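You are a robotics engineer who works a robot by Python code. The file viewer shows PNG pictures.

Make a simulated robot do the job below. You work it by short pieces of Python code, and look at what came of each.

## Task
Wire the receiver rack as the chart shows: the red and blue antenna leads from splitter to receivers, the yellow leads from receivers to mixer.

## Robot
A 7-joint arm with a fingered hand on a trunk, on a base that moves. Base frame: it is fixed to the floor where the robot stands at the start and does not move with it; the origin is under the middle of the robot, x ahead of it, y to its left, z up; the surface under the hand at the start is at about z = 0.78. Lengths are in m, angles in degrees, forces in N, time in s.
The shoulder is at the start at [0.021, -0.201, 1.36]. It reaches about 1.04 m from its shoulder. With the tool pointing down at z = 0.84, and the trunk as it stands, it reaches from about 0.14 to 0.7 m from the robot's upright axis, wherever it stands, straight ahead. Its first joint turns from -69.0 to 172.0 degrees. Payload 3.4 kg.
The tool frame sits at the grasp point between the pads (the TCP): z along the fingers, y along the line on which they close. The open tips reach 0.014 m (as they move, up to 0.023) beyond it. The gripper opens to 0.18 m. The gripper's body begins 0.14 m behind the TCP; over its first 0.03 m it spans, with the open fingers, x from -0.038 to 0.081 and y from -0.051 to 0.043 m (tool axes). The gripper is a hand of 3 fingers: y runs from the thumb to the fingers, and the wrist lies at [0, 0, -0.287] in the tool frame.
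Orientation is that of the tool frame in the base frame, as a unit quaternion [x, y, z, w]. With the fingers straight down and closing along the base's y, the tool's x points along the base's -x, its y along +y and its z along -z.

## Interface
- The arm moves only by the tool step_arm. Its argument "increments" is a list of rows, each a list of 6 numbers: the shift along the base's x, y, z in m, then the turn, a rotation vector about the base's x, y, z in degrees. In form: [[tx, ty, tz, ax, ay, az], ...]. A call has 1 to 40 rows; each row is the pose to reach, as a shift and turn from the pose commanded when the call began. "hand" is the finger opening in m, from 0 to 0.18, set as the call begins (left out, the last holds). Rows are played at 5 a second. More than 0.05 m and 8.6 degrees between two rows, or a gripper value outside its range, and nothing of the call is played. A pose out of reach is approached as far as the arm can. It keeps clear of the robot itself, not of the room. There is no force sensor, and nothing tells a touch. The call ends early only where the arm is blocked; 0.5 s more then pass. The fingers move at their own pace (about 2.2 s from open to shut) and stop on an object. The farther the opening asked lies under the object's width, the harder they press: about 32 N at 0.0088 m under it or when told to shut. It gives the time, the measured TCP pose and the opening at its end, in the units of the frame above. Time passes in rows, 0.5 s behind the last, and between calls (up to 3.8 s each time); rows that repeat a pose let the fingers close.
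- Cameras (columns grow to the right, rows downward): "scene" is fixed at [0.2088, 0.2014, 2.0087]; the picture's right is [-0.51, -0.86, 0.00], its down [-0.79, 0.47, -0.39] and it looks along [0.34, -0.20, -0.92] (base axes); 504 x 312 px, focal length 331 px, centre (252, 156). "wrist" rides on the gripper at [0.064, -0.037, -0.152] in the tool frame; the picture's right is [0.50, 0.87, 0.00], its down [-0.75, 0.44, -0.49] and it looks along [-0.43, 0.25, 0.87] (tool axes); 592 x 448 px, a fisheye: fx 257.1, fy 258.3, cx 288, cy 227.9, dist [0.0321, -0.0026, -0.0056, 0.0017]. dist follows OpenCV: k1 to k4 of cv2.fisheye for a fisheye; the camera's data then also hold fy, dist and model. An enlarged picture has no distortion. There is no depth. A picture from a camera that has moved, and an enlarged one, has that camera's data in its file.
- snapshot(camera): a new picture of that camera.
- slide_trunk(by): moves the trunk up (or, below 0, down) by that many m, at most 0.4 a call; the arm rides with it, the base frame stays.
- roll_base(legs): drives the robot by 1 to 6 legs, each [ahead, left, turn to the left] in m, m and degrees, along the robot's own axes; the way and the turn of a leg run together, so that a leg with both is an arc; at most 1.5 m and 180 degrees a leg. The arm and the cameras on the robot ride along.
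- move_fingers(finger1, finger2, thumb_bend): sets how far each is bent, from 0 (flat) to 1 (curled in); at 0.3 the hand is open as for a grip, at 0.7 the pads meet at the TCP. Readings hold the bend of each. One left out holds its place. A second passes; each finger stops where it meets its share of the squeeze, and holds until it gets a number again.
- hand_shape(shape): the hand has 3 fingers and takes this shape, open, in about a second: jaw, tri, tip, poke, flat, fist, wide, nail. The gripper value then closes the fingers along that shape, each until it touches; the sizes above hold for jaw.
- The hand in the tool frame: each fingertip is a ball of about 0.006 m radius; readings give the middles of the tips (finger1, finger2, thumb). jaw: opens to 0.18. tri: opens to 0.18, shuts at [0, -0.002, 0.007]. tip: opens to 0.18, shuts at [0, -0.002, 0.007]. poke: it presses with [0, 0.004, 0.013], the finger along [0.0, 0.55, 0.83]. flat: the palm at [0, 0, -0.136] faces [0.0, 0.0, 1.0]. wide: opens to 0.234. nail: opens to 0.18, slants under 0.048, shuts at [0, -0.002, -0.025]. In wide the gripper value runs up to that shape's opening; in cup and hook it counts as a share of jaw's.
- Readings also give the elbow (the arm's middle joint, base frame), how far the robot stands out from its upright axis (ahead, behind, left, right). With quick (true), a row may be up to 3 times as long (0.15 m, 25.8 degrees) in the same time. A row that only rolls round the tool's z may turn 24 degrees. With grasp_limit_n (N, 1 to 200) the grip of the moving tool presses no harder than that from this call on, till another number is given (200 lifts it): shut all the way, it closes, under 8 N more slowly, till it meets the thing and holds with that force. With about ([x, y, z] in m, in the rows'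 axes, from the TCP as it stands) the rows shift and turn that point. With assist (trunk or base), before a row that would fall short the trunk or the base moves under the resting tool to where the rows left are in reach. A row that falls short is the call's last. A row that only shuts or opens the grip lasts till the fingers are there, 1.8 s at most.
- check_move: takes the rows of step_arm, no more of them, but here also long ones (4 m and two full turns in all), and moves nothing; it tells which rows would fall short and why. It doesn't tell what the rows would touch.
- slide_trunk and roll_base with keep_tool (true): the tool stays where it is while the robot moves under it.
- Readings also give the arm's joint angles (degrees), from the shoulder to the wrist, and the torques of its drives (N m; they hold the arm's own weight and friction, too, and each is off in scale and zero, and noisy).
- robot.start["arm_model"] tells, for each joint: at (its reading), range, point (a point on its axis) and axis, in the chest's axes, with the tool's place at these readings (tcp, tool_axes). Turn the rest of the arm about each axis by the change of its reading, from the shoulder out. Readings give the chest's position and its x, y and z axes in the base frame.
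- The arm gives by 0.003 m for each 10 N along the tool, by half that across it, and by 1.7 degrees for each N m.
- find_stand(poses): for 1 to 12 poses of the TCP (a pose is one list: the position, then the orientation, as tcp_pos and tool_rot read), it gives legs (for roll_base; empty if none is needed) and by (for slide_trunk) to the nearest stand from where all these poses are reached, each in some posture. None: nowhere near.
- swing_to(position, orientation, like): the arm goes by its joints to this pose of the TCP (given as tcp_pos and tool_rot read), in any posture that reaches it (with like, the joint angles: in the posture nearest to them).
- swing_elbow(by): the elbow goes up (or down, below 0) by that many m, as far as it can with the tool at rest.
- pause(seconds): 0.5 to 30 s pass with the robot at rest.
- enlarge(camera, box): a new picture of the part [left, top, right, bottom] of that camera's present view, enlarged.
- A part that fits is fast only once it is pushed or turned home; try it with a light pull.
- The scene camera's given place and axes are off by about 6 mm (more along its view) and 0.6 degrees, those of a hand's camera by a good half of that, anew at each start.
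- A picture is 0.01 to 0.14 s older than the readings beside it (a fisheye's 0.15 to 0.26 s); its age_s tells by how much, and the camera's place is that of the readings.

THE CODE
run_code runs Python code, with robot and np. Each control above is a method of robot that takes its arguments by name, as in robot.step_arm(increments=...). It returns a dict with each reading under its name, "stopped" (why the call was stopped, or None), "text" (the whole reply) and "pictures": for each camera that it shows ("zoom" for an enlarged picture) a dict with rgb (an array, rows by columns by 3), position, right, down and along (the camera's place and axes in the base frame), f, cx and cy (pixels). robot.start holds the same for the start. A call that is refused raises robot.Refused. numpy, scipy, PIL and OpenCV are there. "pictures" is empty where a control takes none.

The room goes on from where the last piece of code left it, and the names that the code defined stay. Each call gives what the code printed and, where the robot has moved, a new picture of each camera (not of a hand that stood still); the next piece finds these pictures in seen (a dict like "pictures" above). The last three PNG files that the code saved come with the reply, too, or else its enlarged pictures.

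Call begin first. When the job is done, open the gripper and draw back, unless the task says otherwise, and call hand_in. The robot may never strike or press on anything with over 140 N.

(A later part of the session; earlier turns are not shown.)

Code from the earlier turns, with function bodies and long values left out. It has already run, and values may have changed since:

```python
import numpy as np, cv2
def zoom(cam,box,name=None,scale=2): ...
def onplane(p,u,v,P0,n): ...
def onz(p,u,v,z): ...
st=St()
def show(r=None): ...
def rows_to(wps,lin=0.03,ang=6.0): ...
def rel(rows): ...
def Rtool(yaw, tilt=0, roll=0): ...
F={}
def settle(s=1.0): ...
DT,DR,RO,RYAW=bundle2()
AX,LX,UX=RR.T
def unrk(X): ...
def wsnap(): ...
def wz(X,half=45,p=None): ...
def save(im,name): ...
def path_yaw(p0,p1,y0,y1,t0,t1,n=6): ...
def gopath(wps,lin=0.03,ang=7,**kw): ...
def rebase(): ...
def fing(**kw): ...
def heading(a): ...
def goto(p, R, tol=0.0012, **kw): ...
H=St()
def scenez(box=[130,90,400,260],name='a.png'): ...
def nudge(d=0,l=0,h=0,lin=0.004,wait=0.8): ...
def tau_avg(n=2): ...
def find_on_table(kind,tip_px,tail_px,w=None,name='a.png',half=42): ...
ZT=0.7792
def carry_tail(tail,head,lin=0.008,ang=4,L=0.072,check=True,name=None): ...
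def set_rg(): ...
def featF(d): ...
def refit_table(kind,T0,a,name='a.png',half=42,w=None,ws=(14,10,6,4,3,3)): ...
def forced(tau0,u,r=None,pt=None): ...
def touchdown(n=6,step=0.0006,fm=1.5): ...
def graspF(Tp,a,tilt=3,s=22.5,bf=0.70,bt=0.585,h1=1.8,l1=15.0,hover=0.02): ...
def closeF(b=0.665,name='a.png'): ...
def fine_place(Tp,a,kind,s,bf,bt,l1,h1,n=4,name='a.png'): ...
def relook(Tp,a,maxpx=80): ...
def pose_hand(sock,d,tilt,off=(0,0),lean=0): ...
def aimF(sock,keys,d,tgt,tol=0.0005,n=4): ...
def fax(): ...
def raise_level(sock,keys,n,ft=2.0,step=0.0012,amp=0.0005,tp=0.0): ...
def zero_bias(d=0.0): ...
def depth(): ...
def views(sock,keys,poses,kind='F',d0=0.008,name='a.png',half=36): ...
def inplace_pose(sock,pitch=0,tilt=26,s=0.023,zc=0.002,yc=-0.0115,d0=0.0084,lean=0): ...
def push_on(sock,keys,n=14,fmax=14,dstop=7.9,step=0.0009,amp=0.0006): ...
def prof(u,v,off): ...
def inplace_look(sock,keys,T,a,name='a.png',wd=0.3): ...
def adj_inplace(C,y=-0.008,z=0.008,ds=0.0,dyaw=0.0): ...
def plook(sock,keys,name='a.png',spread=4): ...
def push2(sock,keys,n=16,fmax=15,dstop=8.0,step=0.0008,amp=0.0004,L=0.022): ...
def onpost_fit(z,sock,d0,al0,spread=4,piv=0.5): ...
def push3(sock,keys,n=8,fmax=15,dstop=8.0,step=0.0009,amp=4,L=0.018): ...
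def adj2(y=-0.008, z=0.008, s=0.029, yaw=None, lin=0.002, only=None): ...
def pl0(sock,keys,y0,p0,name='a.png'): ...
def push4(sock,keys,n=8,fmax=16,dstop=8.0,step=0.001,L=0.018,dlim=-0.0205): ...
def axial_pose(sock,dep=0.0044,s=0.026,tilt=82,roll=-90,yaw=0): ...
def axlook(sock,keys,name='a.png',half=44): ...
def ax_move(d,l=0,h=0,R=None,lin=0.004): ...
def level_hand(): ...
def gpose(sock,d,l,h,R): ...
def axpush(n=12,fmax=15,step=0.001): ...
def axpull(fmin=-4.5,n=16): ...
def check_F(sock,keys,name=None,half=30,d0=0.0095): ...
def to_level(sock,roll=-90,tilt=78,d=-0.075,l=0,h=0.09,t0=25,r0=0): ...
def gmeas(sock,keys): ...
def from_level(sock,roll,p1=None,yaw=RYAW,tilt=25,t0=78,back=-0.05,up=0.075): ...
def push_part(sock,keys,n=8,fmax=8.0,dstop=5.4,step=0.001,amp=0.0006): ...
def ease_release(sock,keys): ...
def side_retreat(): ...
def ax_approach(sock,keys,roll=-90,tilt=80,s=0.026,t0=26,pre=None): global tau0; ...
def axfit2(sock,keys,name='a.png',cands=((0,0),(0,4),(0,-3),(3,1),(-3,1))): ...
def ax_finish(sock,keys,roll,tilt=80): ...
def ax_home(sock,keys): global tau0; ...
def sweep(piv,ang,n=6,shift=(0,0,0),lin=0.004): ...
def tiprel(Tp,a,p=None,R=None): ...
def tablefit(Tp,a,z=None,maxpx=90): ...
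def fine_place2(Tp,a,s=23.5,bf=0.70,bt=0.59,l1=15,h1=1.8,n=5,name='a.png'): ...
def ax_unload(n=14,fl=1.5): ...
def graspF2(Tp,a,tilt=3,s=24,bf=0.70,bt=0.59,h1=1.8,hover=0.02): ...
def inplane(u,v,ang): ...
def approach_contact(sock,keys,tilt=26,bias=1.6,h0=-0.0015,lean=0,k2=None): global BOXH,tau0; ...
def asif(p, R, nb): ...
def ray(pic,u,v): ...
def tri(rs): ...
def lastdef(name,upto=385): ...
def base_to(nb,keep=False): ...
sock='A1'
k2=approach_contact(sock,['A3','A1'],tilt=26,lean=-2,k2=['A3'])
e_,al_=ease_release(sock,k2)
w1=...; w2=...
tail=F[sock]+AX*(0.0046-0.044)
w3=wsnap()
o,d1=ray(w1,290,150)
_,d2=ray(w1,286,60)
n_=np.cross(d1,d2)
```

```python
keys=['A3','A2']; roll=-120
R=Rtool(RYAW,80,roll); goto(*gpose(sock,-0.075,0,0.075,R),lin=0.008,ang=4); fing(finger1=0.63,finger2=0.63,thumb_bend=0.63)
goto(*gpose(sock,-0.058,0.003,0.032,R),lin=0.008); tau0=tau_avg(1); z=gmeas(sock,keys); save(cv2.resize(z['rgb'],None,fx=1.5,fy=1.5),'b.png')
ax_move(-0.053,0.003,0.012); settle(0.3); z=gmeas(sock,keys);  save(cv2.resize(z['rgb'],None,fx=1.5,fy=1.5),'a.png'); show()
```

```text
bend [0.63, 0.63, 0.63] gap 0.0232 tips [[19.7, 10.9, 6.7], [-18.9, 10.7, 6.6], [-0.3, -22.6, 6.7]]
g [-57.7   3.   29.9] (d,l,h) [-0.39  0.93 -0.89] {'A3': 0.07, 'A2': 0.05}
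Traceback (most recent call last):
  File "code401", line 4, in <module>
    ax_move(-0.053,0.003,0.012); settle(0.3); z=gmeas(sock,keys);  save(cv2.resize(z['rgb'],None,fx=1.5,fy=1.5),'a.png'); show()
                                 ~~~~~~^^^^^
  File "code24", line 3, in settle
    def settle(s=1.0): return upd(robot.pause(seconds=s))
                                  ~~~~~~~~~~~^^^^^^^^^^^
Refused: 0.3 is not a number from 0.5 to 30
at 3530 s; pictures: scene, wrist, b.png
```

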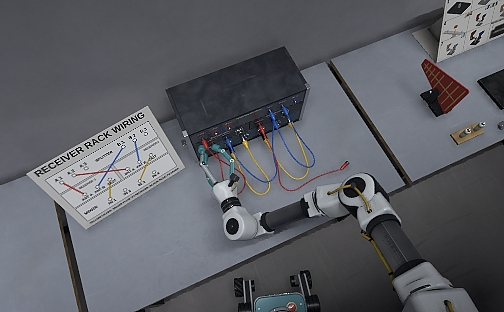

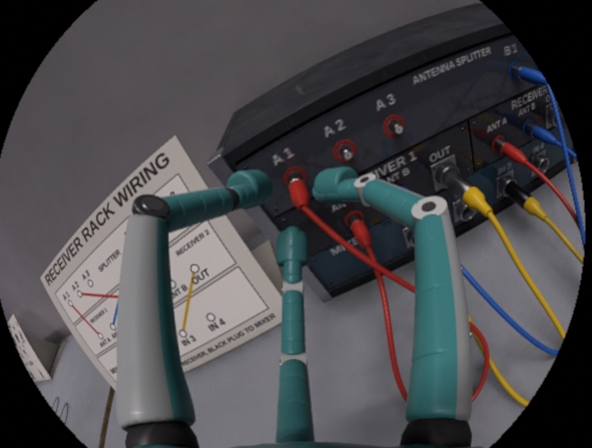

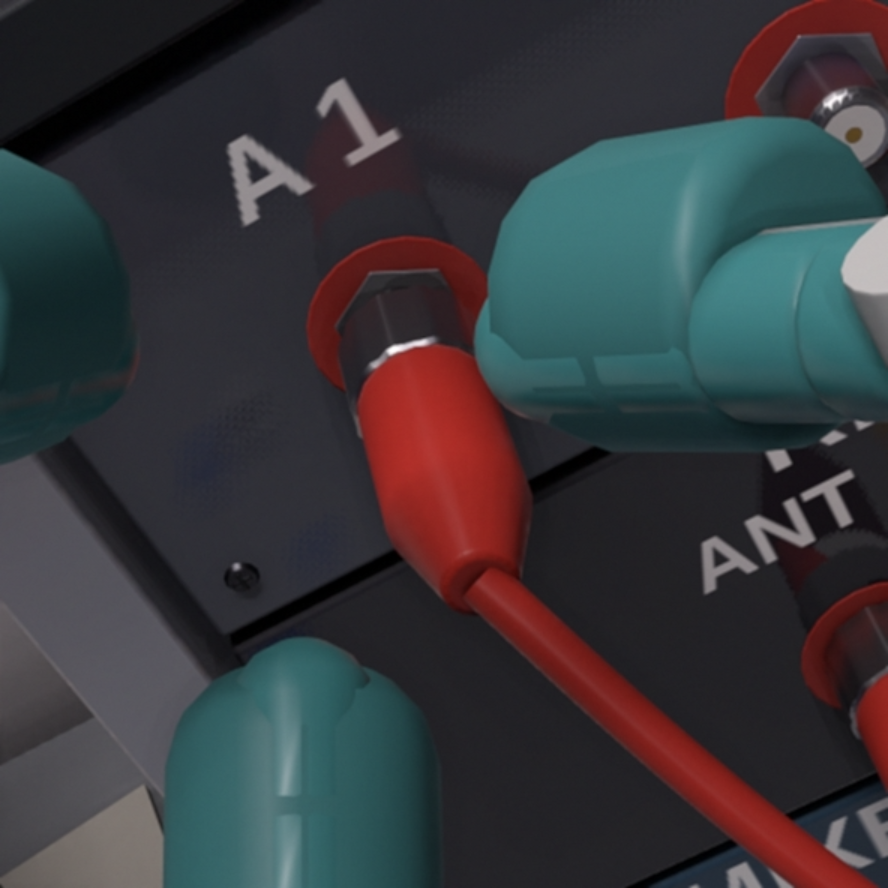

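```python
def ax_enter(sock,keys,s=0.026):
    gmeas(sock,keys); ax_move(-0.052,0,0.0); axlook(sock,keys,None)
    a=H.al; ax_move(H.e[0]-s,-a[1]*(s-0.002),-a[2]*(s-0.002)); axlook(sock,keys)
    a=H.al; t=np.array([H.e[0]-s,-a[1]*(s-0.002),-a[2]*(s-0.002)])
    if np.linalg.norm((H.g-t)[1:])>0.0009: ax_move(*t); axlook(sock,keys)
ax_enter(sock,keys)
```

```text
g [-53.9   2.7  12.9] (d,l,h) [ 0.17  0.98 -1.19] {'A3': 0.05, 'A2': 0.04}
e [ 4.74 -0.09  0.15] y/p [0.4 0.9] tips centre (d,l,h) [-51.5  -1.6  -0.7] s 56.2 sc 95 (d,l,h) [-0.62  0.04 -0.79] {'A3': 0.02, 'A2': 0.02} F -0.2 [-0.7 -0.2  0. ]
e [ 4.7  -0.07  0.24] y/p [0.2 1. ] tips centre (d,l,h) [-21.2   0.5  -0.6] s 25.9 sc 91 (d,l,h) [-0.28 -0.53 -0.7 ] {'A3': 0.01, 'A2': 0.02} F 0.9 [-0.4 -0.5 -0.1]
at 3535 s; pictures: scene, wrist, a.png
```

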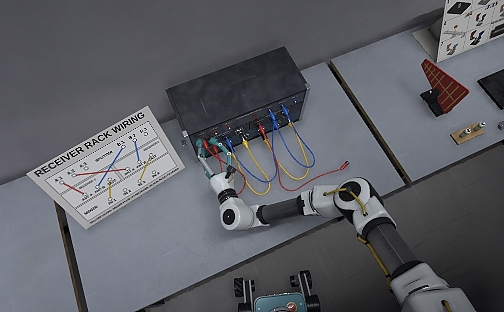

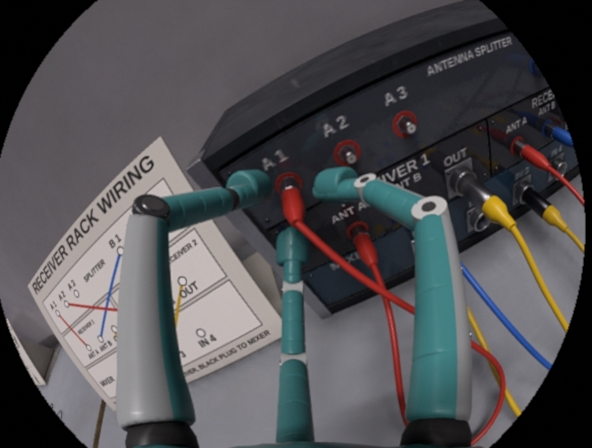

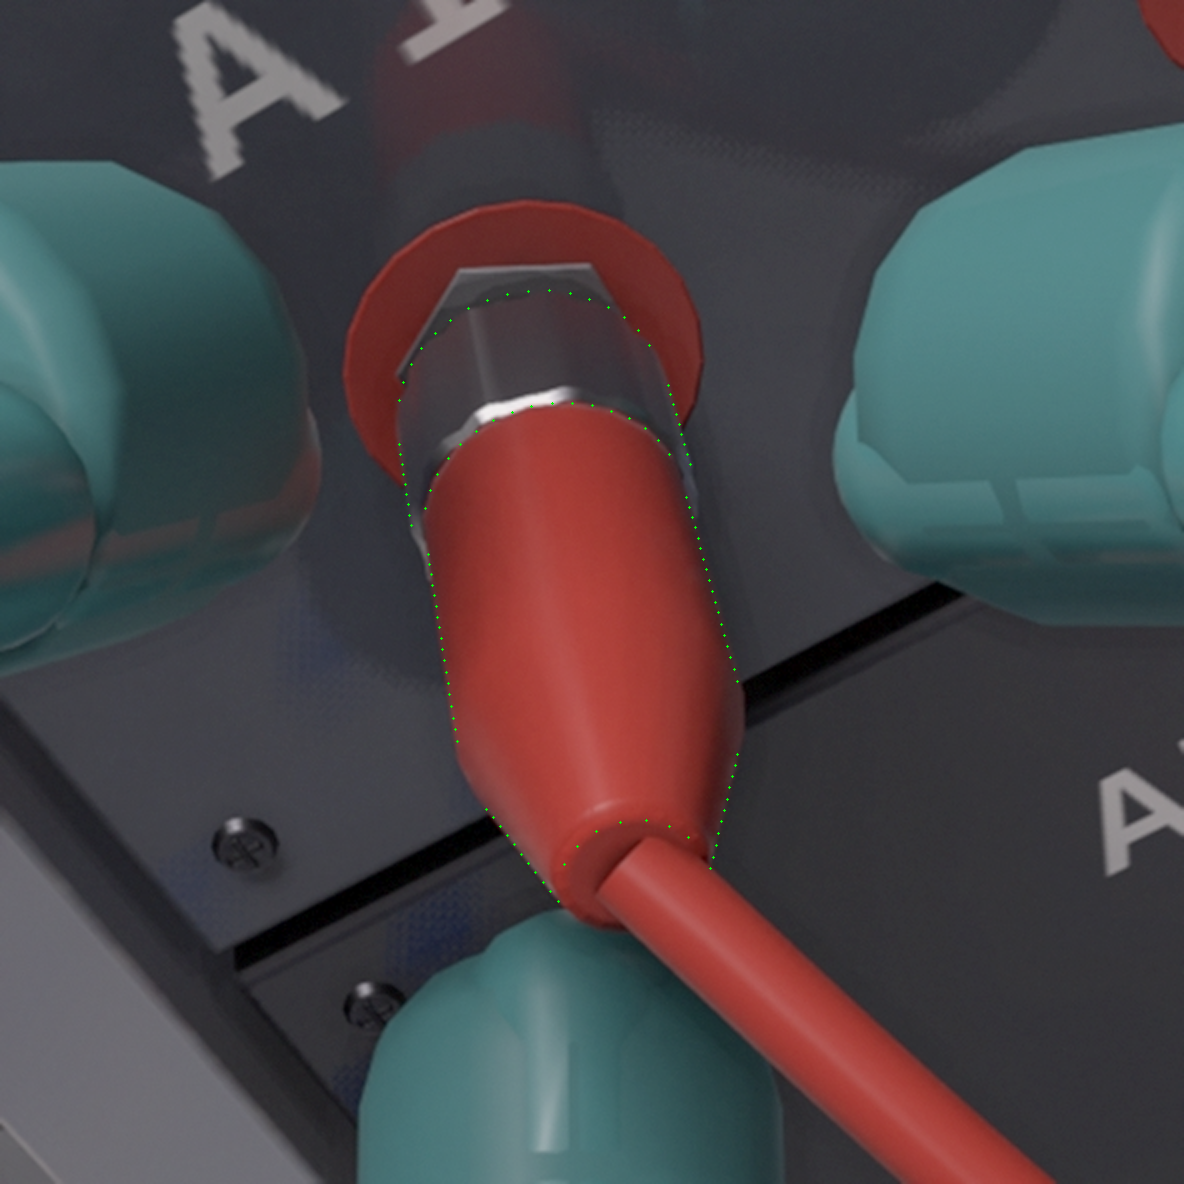

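```python
ax_home(sock,keys)
```

```text
bend [0.66, 0.66, 0.66] gap 0.0112 tips [[12.4, 7.7, 6.4], [-13.3, 8.5, 7.0], [0.2, -14.6, 7.4]]
bend [0.68, 0.68, 0.69] gap 0.0046 tips [[9.0, 6.0, 8.5], [-9.2, 5.0, 7.4], [-0.2, -10.9, 8.7]]
e [ 4.69 -0.11  0.11] y/p [-1.5  1.2] g [-22.1   0.5  -0.2] s 26.8 sc [36, 33, 36] F 1.7 [ 2.5  0.  -1.2]
push g:F/fv -21.8:1.2/3.0 -21.6:3.7/6.1 -20.8:5.1/7.7 -20.4:6.5/9.5 -20.4:5.5/9.0 -19.0:7.0/11.3 -20.0:7.6/12.1 -19.9:8.4/13.4 -17.1:4.3/9.6 -15.9:4.8/9.9 -15.6:5.9/12.4 -14.5:8.0/14.4 -13.5:10.3/16.5 [16.5  1.6 -2.6] [ 9.3  6.8  8.7 -8.4  5.3  7.4 -0.8 -9.8  8.3]
e [ 9.92 -0.15  0.43] y/p [-1.   2.8] g [-15.2   1.4  -0.2] s 25.1 sc [32, 32, 17] F 10.5 [16.4  1.6 -2.6]
at 3551 s; pictures: scene, wrist, a.png
```

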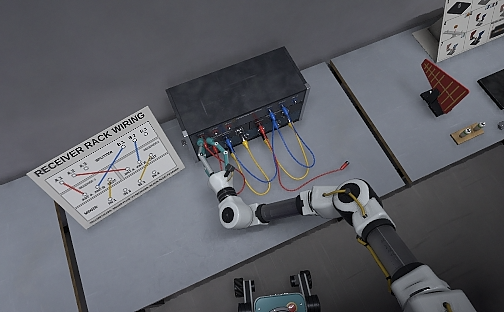

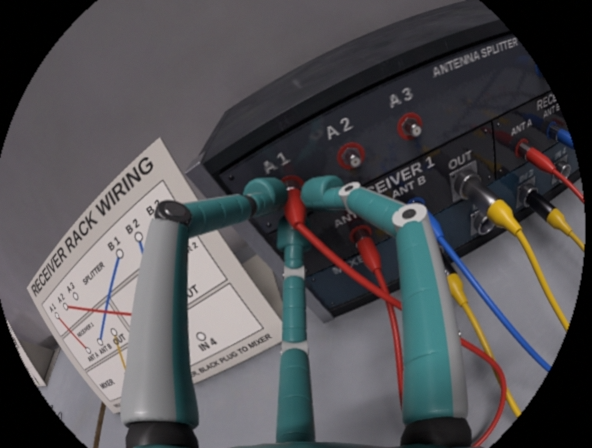

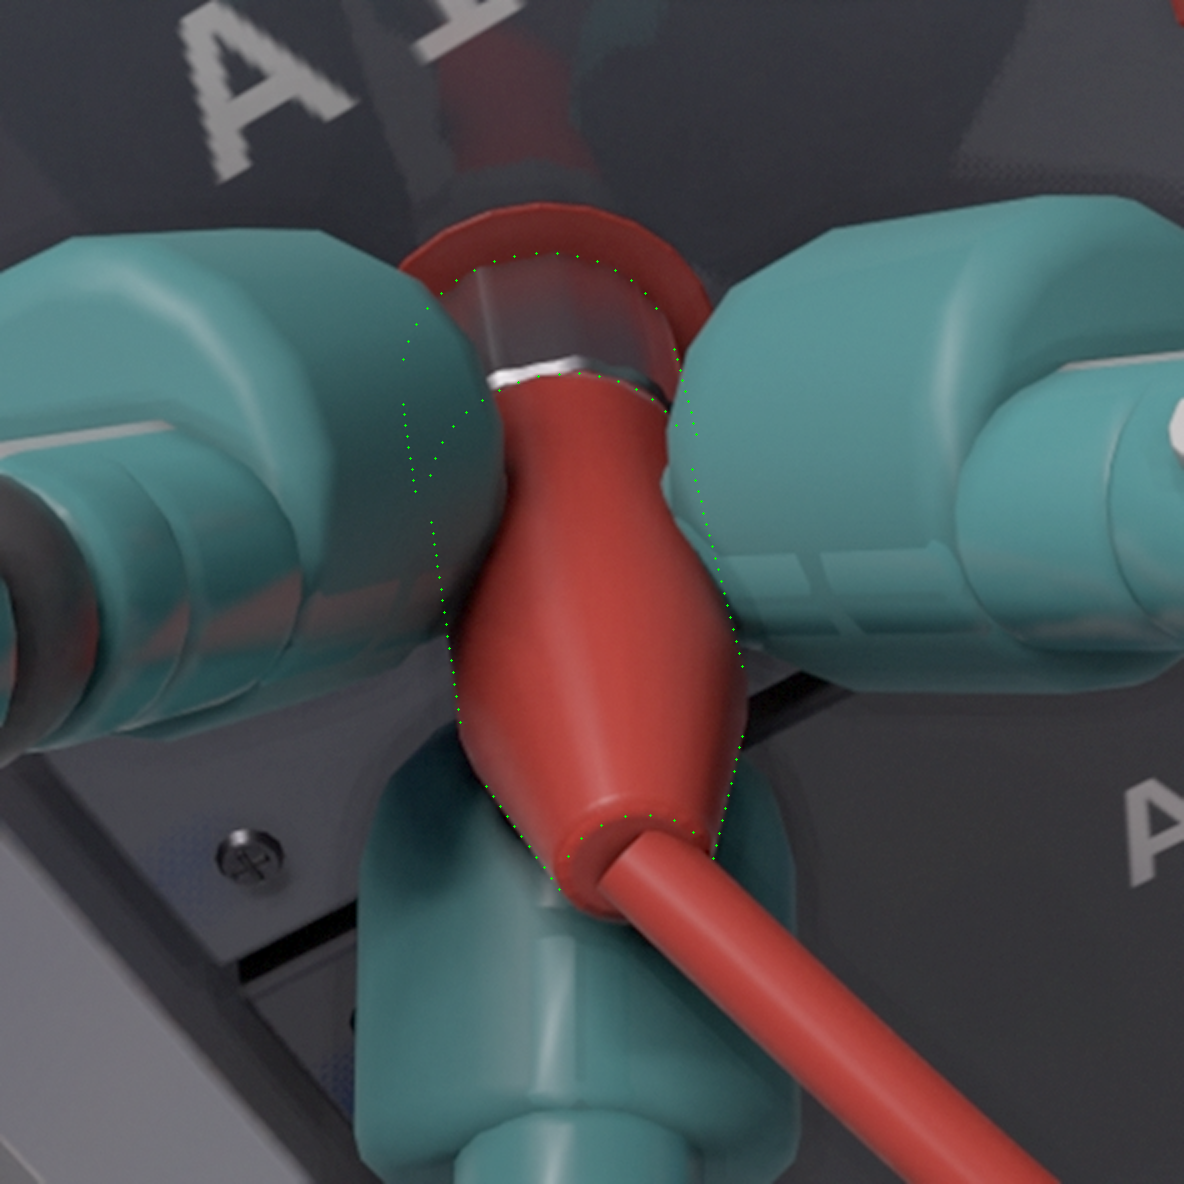

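```python
nudge(l=-0.0006,h=0.0008,wait=0.5); axpush(n=3,fmax=18.5); ax_unload()
fing(finger1=0.63,finger2=0.63,thumb_bend=0.63); settle(0.5); H.e=np.array([0.0098,0,0]); H.al=np.array([1.,0,0]); axlook(sock,keys,'b.png')
from_level(sock,-120,p1=F[sock]-AX*0.09+UX*0.085,t0=80); fing(finger1=0.52,finger2=0.52,thumb_bend=0.50); settle(0.5)
save(check_F(sock,keys),'a.png'); z=scenez([170,90,410,250],'c.png')
```

```text
push g:F/fv -15.0:13.0/17.6 -14.9:12.6/19.6 [19.6  2.  -2.4] [ 9.3  6.8  8.7 -8.4  5.3  7.4 -0.8 -9.8  8.3]
unload -15.0:11.0/16.2 -15.2:8.3/11.9 -14.5:5.2/7.0 -14.6:4.5/6.0 -14.7:2.8/4.8 -15.3:5.0/1.9 -15.4:2.2/0.6
bend [0.63, 0.63, 0.63] gap 0.0247 tips [[20.0, 13.2, 8.5], [-20.4, 12.0, 8.0], [-0.8, -22.5, 7.2]]
e [10.15 -0.07  0.39] y/p [-0.4  1.2] tips centre (d,l,h) [-16.1   0.9   0.5] s 26.3 sc 86 (d,l,h) [-1.06  0.18 -1.63] {'A3': 0.03, 'A2': 0.01} F 0.6 [ 0.7  0.  -0. ]
t 3571.9 pos [0.6402 0.1071 1.0455] dp [-0.2573  0.8528 -0.1469] drot [0.01 0.02 0.04] gap 0.0245 stop None 
  q [49.9, -6.4, -64.1, 90.1, 24.4, -99.5, -37.6] tau [18.73, -4.97, 4.63, 7.7, -0.99, 0.2, 0.02]
bend [0.52, 0.52, 0.5] gap 0.0704 tips [[41.0, 23.9, 7.0], [-39.9, 22.2, 6.7], [0.2, -51.8, 8.0]]
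A1 (d,l,h) [10.55  0.18  0.16] yaw/pitch [-0.5  1.6] 101 (d,l,h) [0.57 0.8  0.56] {'A2': 0.02}
at 3573 s; pictures: scene, wrist, b.png, a.png, c.png
```

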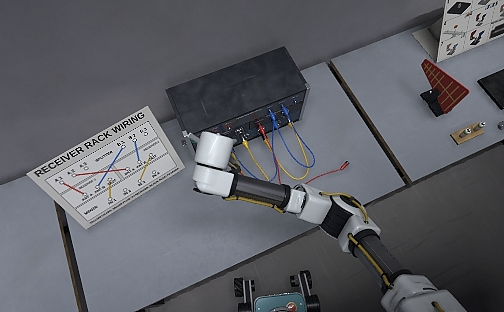

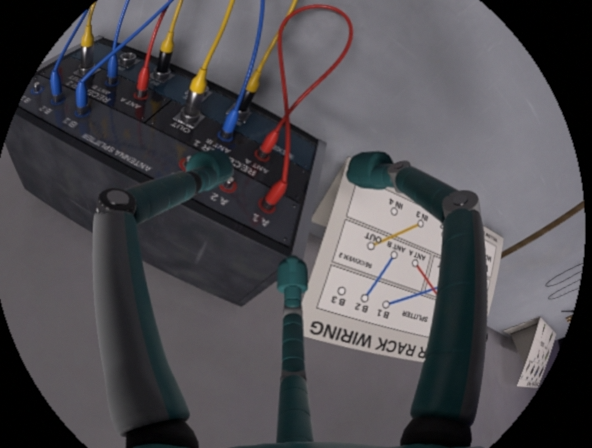

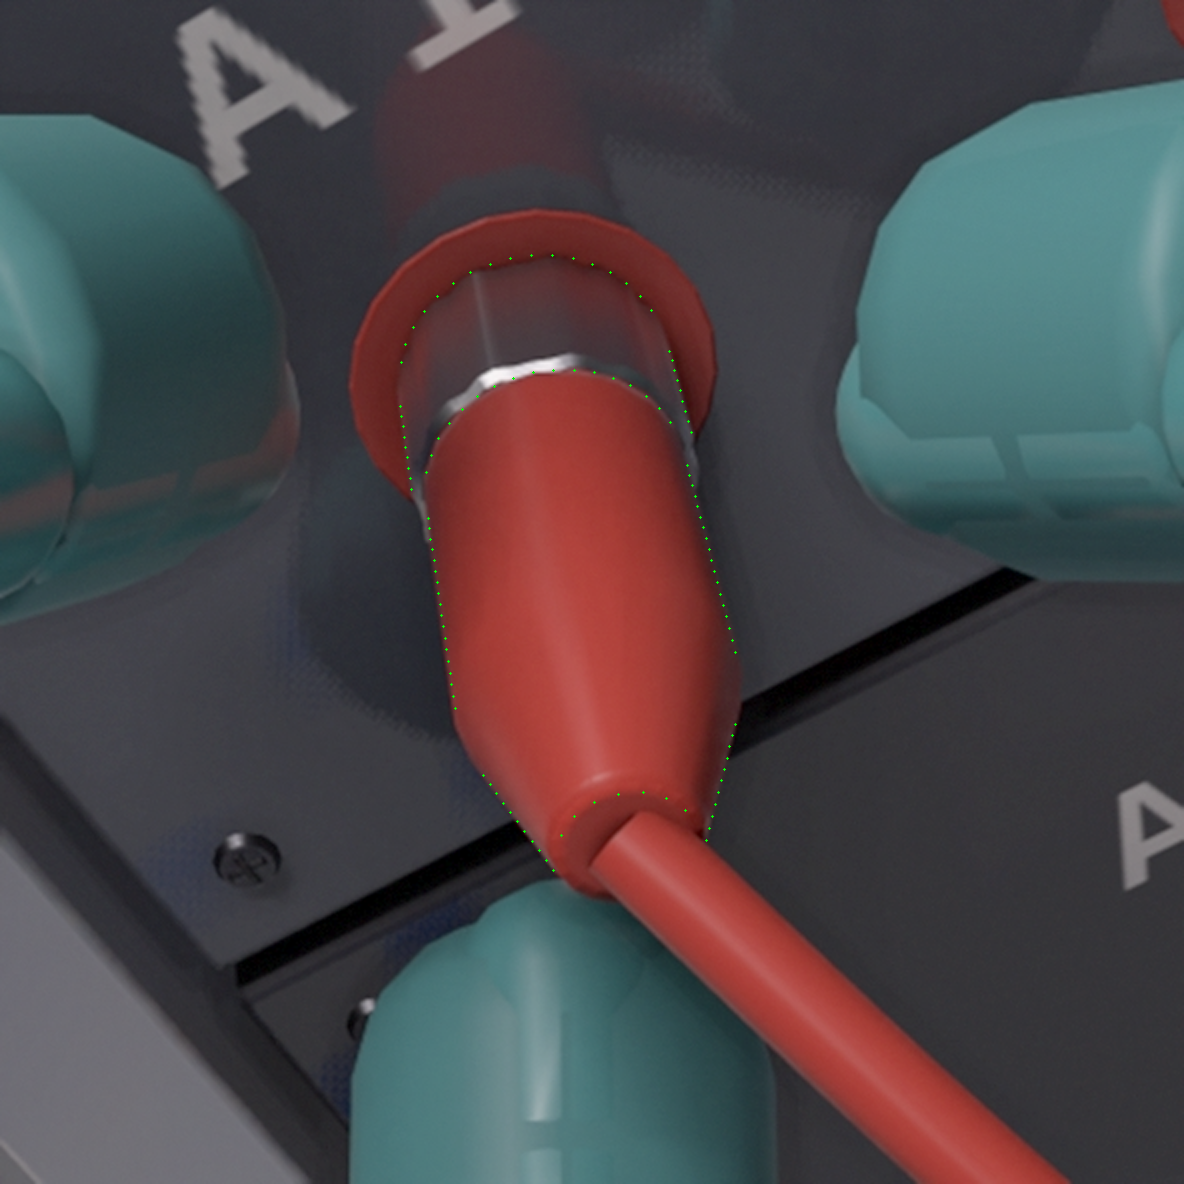

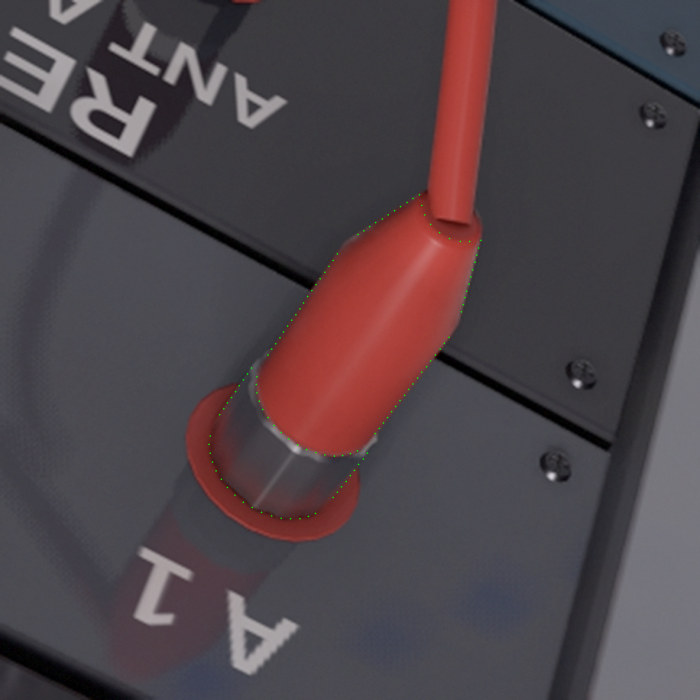

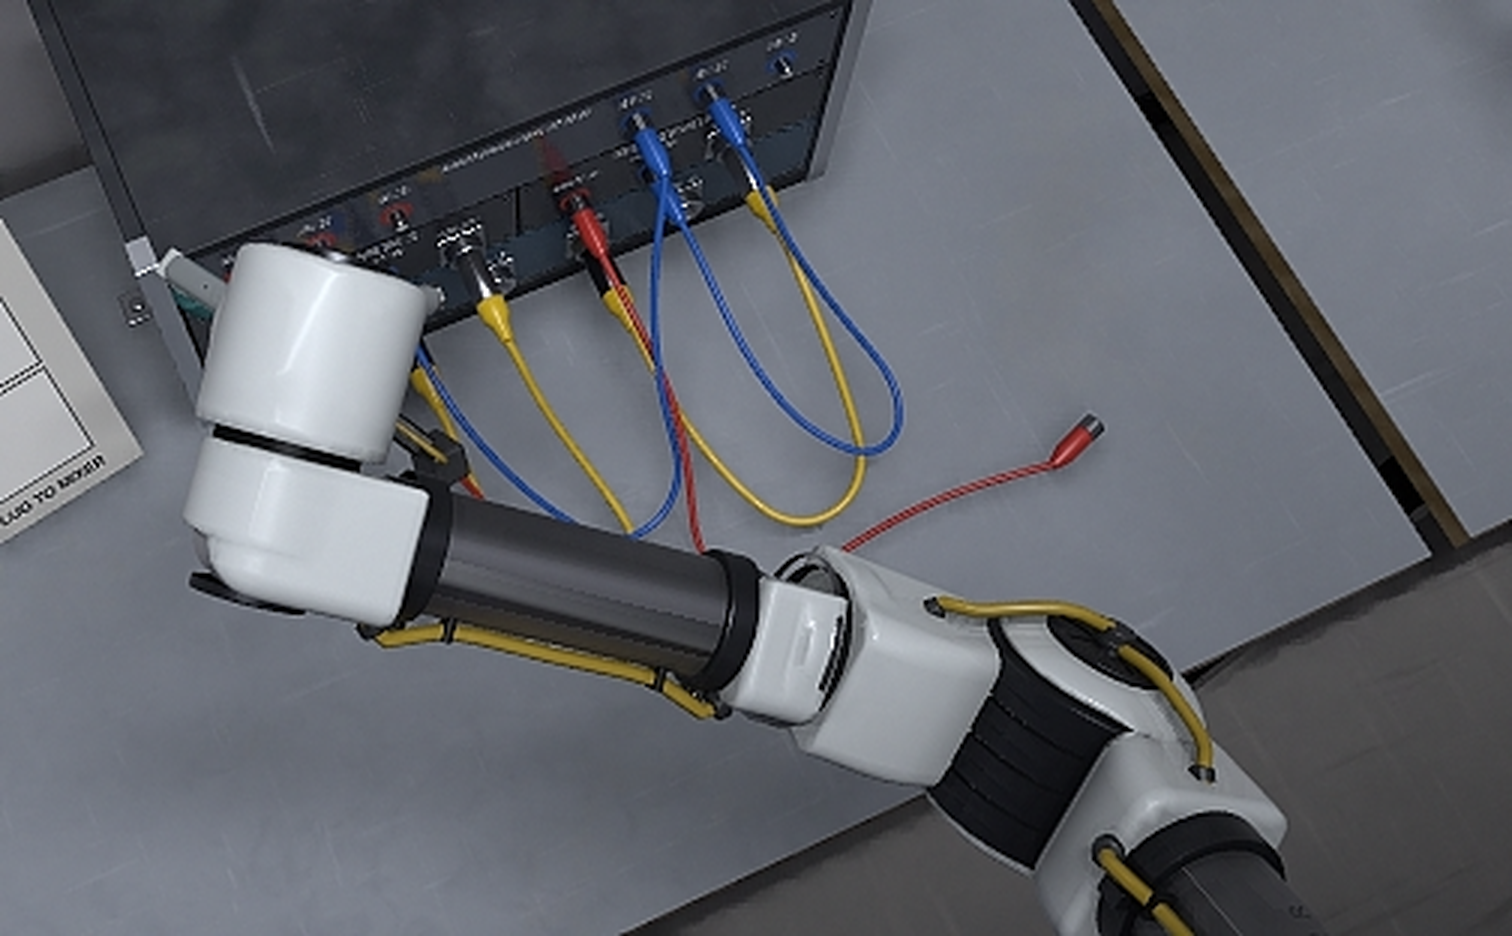

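```python
k=z['rgb'].shape[1]/1512
A=onz(z,1097*k,418*k,ZT+0.007); B=onz(z,1055*k,466*k,ZT+0.007); hd=heading(A-B); C=(A+B)/2+np.array([0,0.007,0]); print(A.round(3),B.round(3),hd)
wps=path_yaw(st.p,[0.52,-0.05,1.06],RYAW,-25,25,12,n=3)+path_yaw([0.52,-0.05,1.06],[C[0],C[1],1.0],-25,hd,12,3,n=5)+[(np.array([C[0],C[1],0.89]),Rtool(hd,3)),(np.array([C[0],C[1],0.79]),Rtool(hd,3))]
c=robot.check_move(increments=rel(rows_to(wps,0.1,20))); print(c['text'])
if 'every row' in c['text']:
    gopath(wps[:-1],lin=0.025,ang=6); settle(1); rebase(); show()
    w=wsnap(); z=wz(np.array([C[0],C[1],ZT+0.007]),70,w); save(z['rgb'],'a.png')
```

```text
[ 0.437 -0.383  0.786] [ 0.424 -0.337  0.786] -73.67884661688704
every row is in reach
fingertips at the last pose, as now bent (base frame): [[0.442, -0.307, 0.78], [0.464, -0.385, 0.785], [0.381, -0.368, 0.782]]
t 3580.6 pos [ 0.4307 -0.3523  0.8894] dp [-0.1317  0.5408 -0.0914] drot [ 0.04 -0.    0.05] gap 0.0702 stop None 
  q [48.2, 43.5, -62.7, 91.3, 57.5, -87.0, 0.7] tau [18.46, 4.16, 6.89, 4.66, -0.93, -0.02, 0.08]
at 3581 s; pictures: scene, wrist, a.png
```

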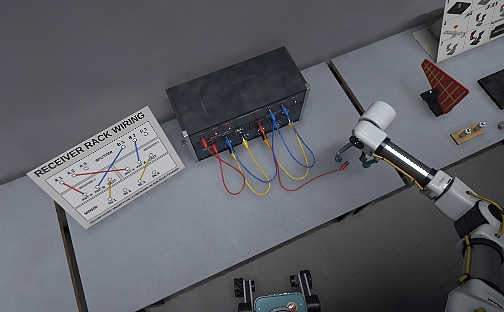

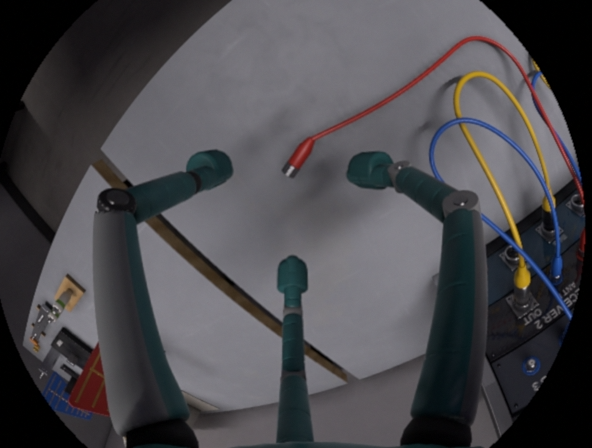

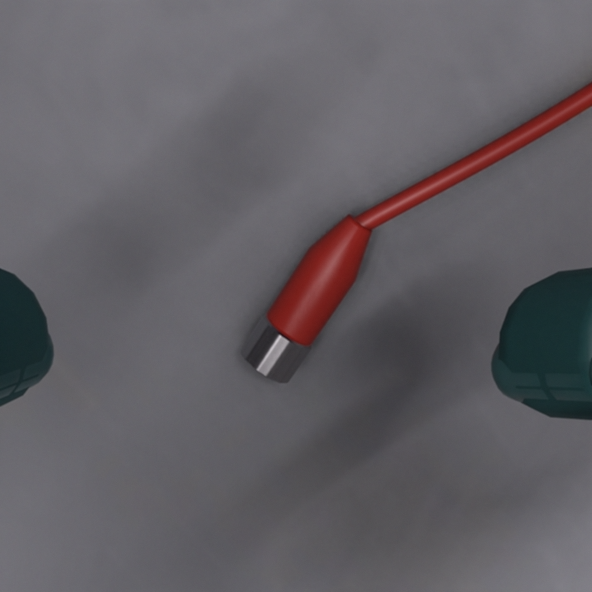

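```python
H.col='r'; H.rg=None; H.kind='F'; BOXH=[236,146,336,246]
Tp,a=find_on_table('F',(287,175),(311,139),w,None,half=36); print(Tp,heading(a))
fing(finger1=0.70,finger2=0.70,thumb_bend=0.59)
Tp,a=graspF2(Tp,a,s=24.5)
print(Tp, heading(a))
```

```text
fit tip [ 0.4337 -0.366   0.7863] head -76.1 pitch -0.7 n 109 med 0.5 sd [0.08 0.12 0.3  0.09 0.32]
[ 0.4337 -0.366   0.7863] -76.09667369002969
bend [0.7, 0.7, 0.59] gap 0.0211 tips [[7.8, 3.7, 7.2], [-5.4, 3.3, 7.0], [0.1, -31.9, 7.9]]
  tips (s,l,h) [[30.7, 14.0, 22.7], [19.4, 14.2, 23.3], [24.4, -20.9, 22.9]] head -76.8 dyaw -1.0 z 0.7862 sc 95
  tips (s,l,h) [[29.6, 15.7, 7.3], [18.4, 15.9, 7.9], [23.4, -19.2, 7.4]] head -76.9 dyaw -0.9 z 0.7858 sc 84
  tips (s,l,h) [[29.4, 15.2, 1.9], [18.2, 15.3, 2.5], [23.4, -19.7, 2.1]] head -76.5 dyaw -0.7 z 0.7855 sc 59
[7.6192 8.7079 6.9797]
[ 0.4326 -0.3661  0.7855] -76.48970026433848
at 3589 s; pictures: scene, wrist, b.png
```

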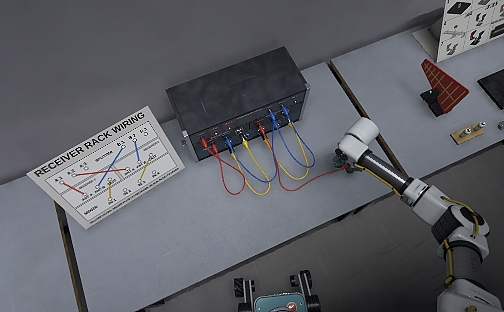

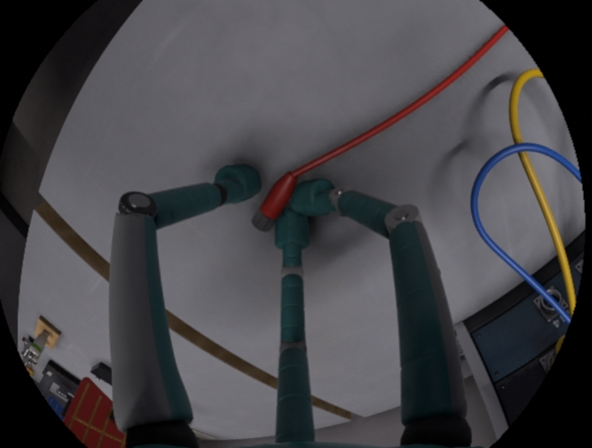

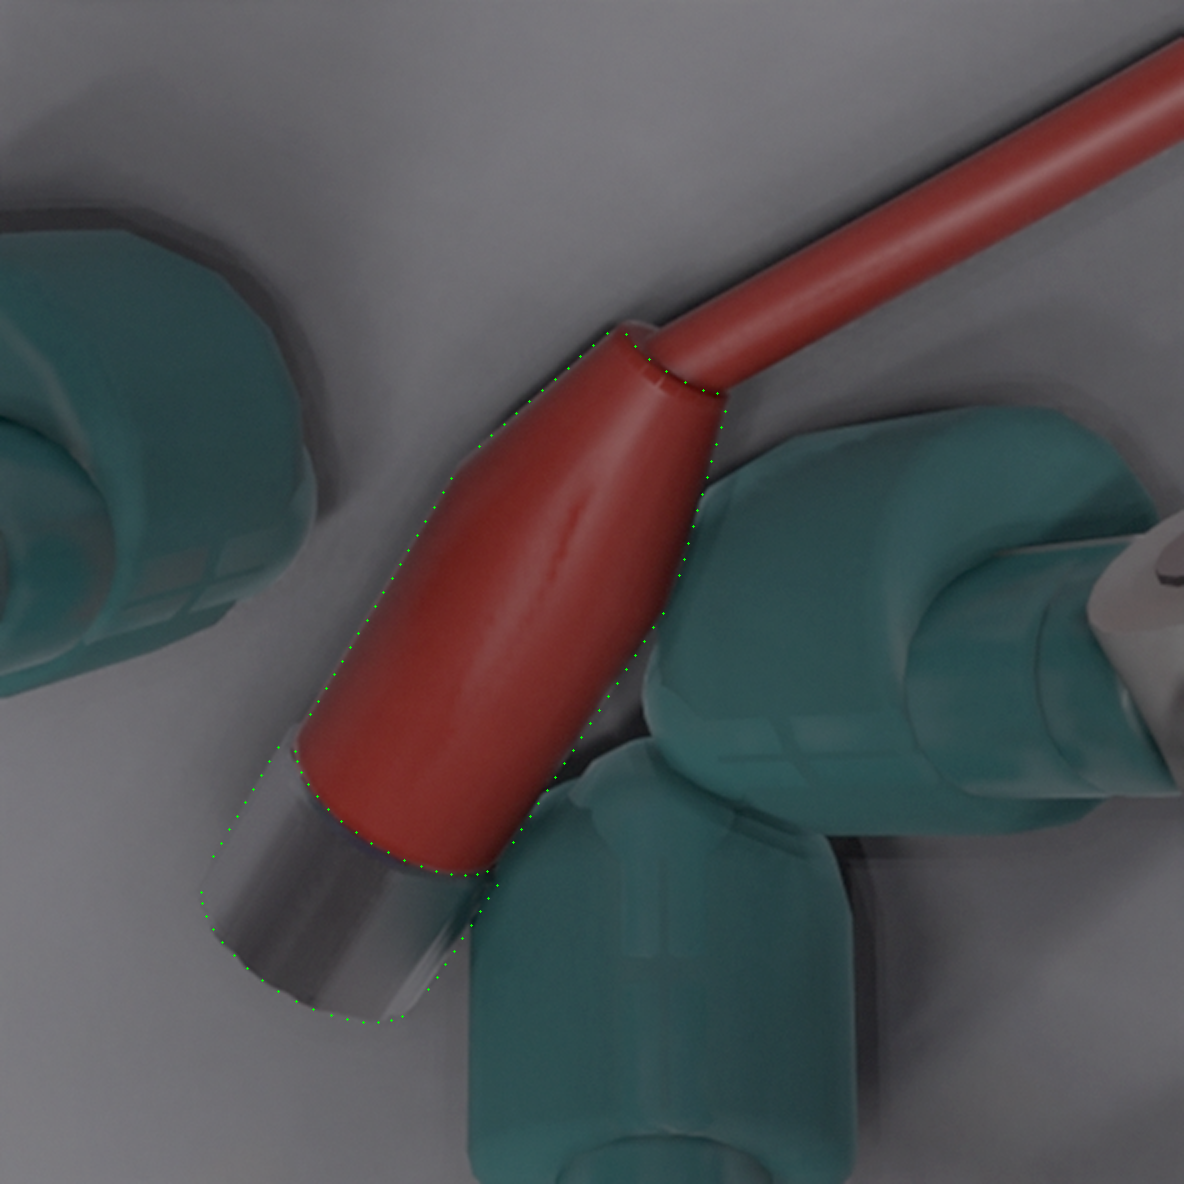

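```python
closeF(0.65)
ok=carry_tail([0.405,-0.28,ZT+0.11],-75,L=0.044,lin=0.008)
if ok: ok=carry_tail([0.385,-0.17,ZT+0.20],-70,L=0.044,lin=0.008)
scenez([170,90,410,250],'c.png'); print(ok)
```

```text
bend [0.7, 0.7, 0.61] gap 0.0152 tips [[4.7, 3.4, 5.8], [-5.4, 3.3, 7.0], [-0.4, -26.8, 7.0]]
bend [0.71, 0.7, 0.62] gap 0.0085 tips [[5.0, 0.1, 6.8], [-7.6, -1.6, 7.0], [0.1, -23.3, 7.3]]
[0.69, 0.7, 0.66] [[0.0073, 0.0054, 0.0087], [-0.0045, 0.0058, 0.0074], [-0.0004, -0.0173, 0.008]]
  score 42 in tool: tip [-22.4  -4.7  11.3] axis [-0.995  0.052  0.087] moved [1.1 7.6 0.6] turned 4.2
  height 15.1 head -72.9 pitch -1.9 z at grip 9.3
  score 52 in tool: tip [-23.1  -5.3  10.2] axis [-0.999  0.033  0.022] moved [-0.7 -0.7 -1.1] turned 3.9
  bend [0.69, 0.7, 0.66] 0.0084 q [ 44.  43. -61. 101.  55. -91.  12.]
  score 56 in tool: tip [-23.1  -5.2  10.1] axis [-0.999  0.036  0.015] moved [-0.   0.1 -0.1] turned 0.5
  bend [0.69, 0.7, 0.66] 0.0084 q [  51.   42.  -64.  120.   62. -103.   25.]
True
at 3602 s; pictures: scene, wrist, a.png, c.png
```

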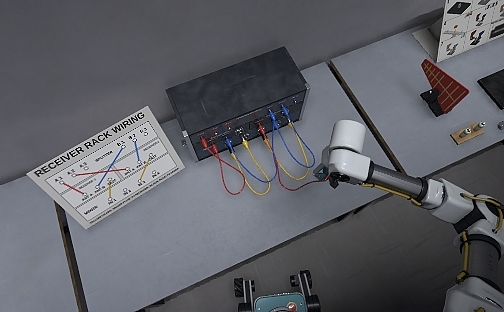

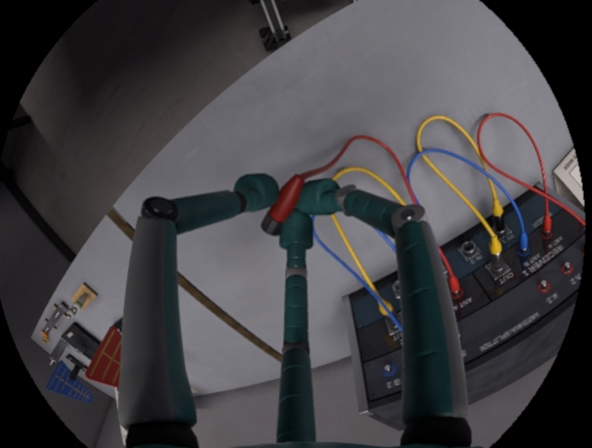

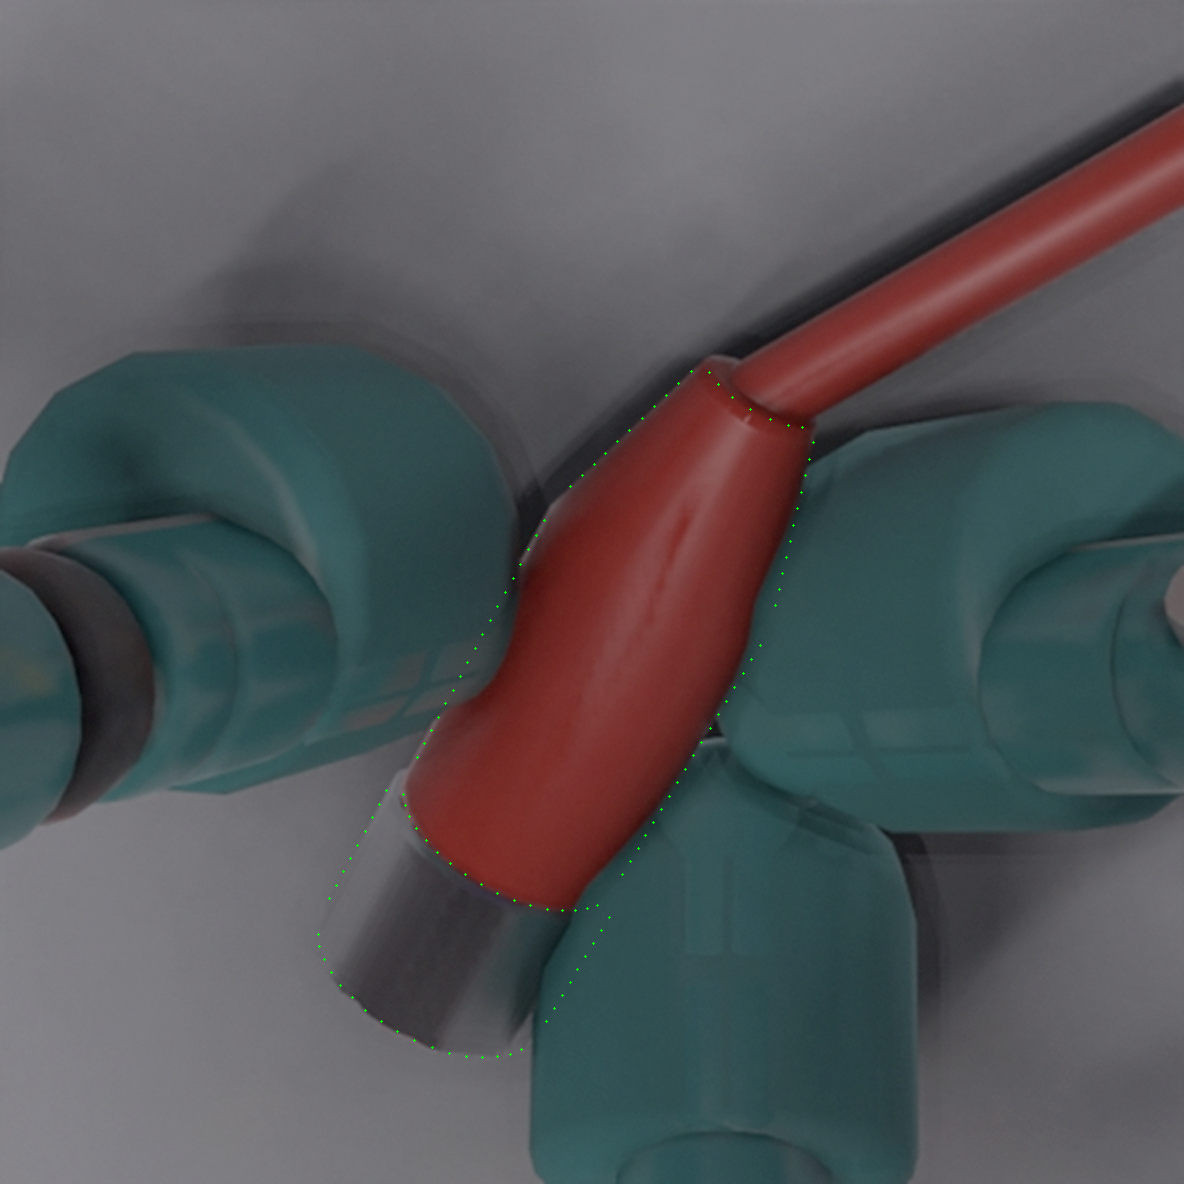

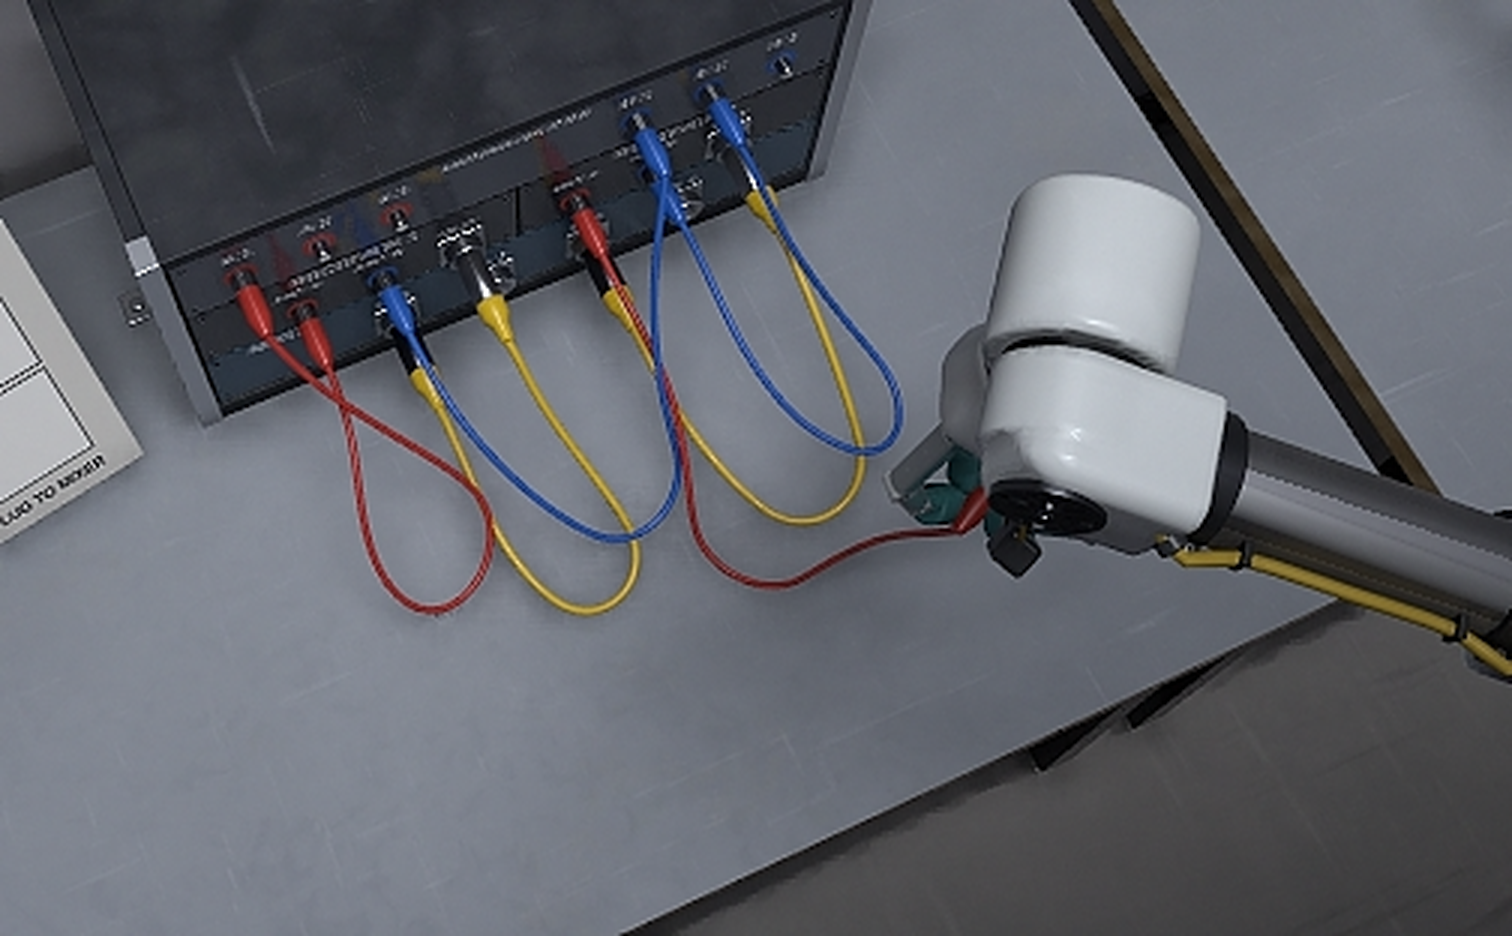

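```python
ok=carry_tail([0.385,-0.06,ZT+0.22],-50,L=0.044,lin=0.008)
scenez([170,110,370,240],'b.png')
if ok: ok=carry_tail([0.45,0.03,ZT+0.235],-25,L=0.044,lin=0.008)
scenez([170,110,370,240],'c.png'); print(ok)
```

```text
score 56 in tool: tip [-23.2  -5.2  10.1] axis [-0.999  0.036  0.002] moved [-0.1  0.1 -0.1] turned 0.7
  bend [0.69, 0.7, 0.66] 0.0084 q [  60.   34.  -76.  126.   65. -102.   24.]
  score 57 in tool: tip [-23.2  -5.1   9.8] axis [-0.999  0.04  -0.001] moved [ 0.1  0.  -0.3] turned 0.3
  bend [0.69, 0.7, 0.66] 0.0084 q [ 69.  18. -82. 114.  68. -99.   5.]
True
at 3611 s; pictures: scene, wrist, b.png, c.png
```

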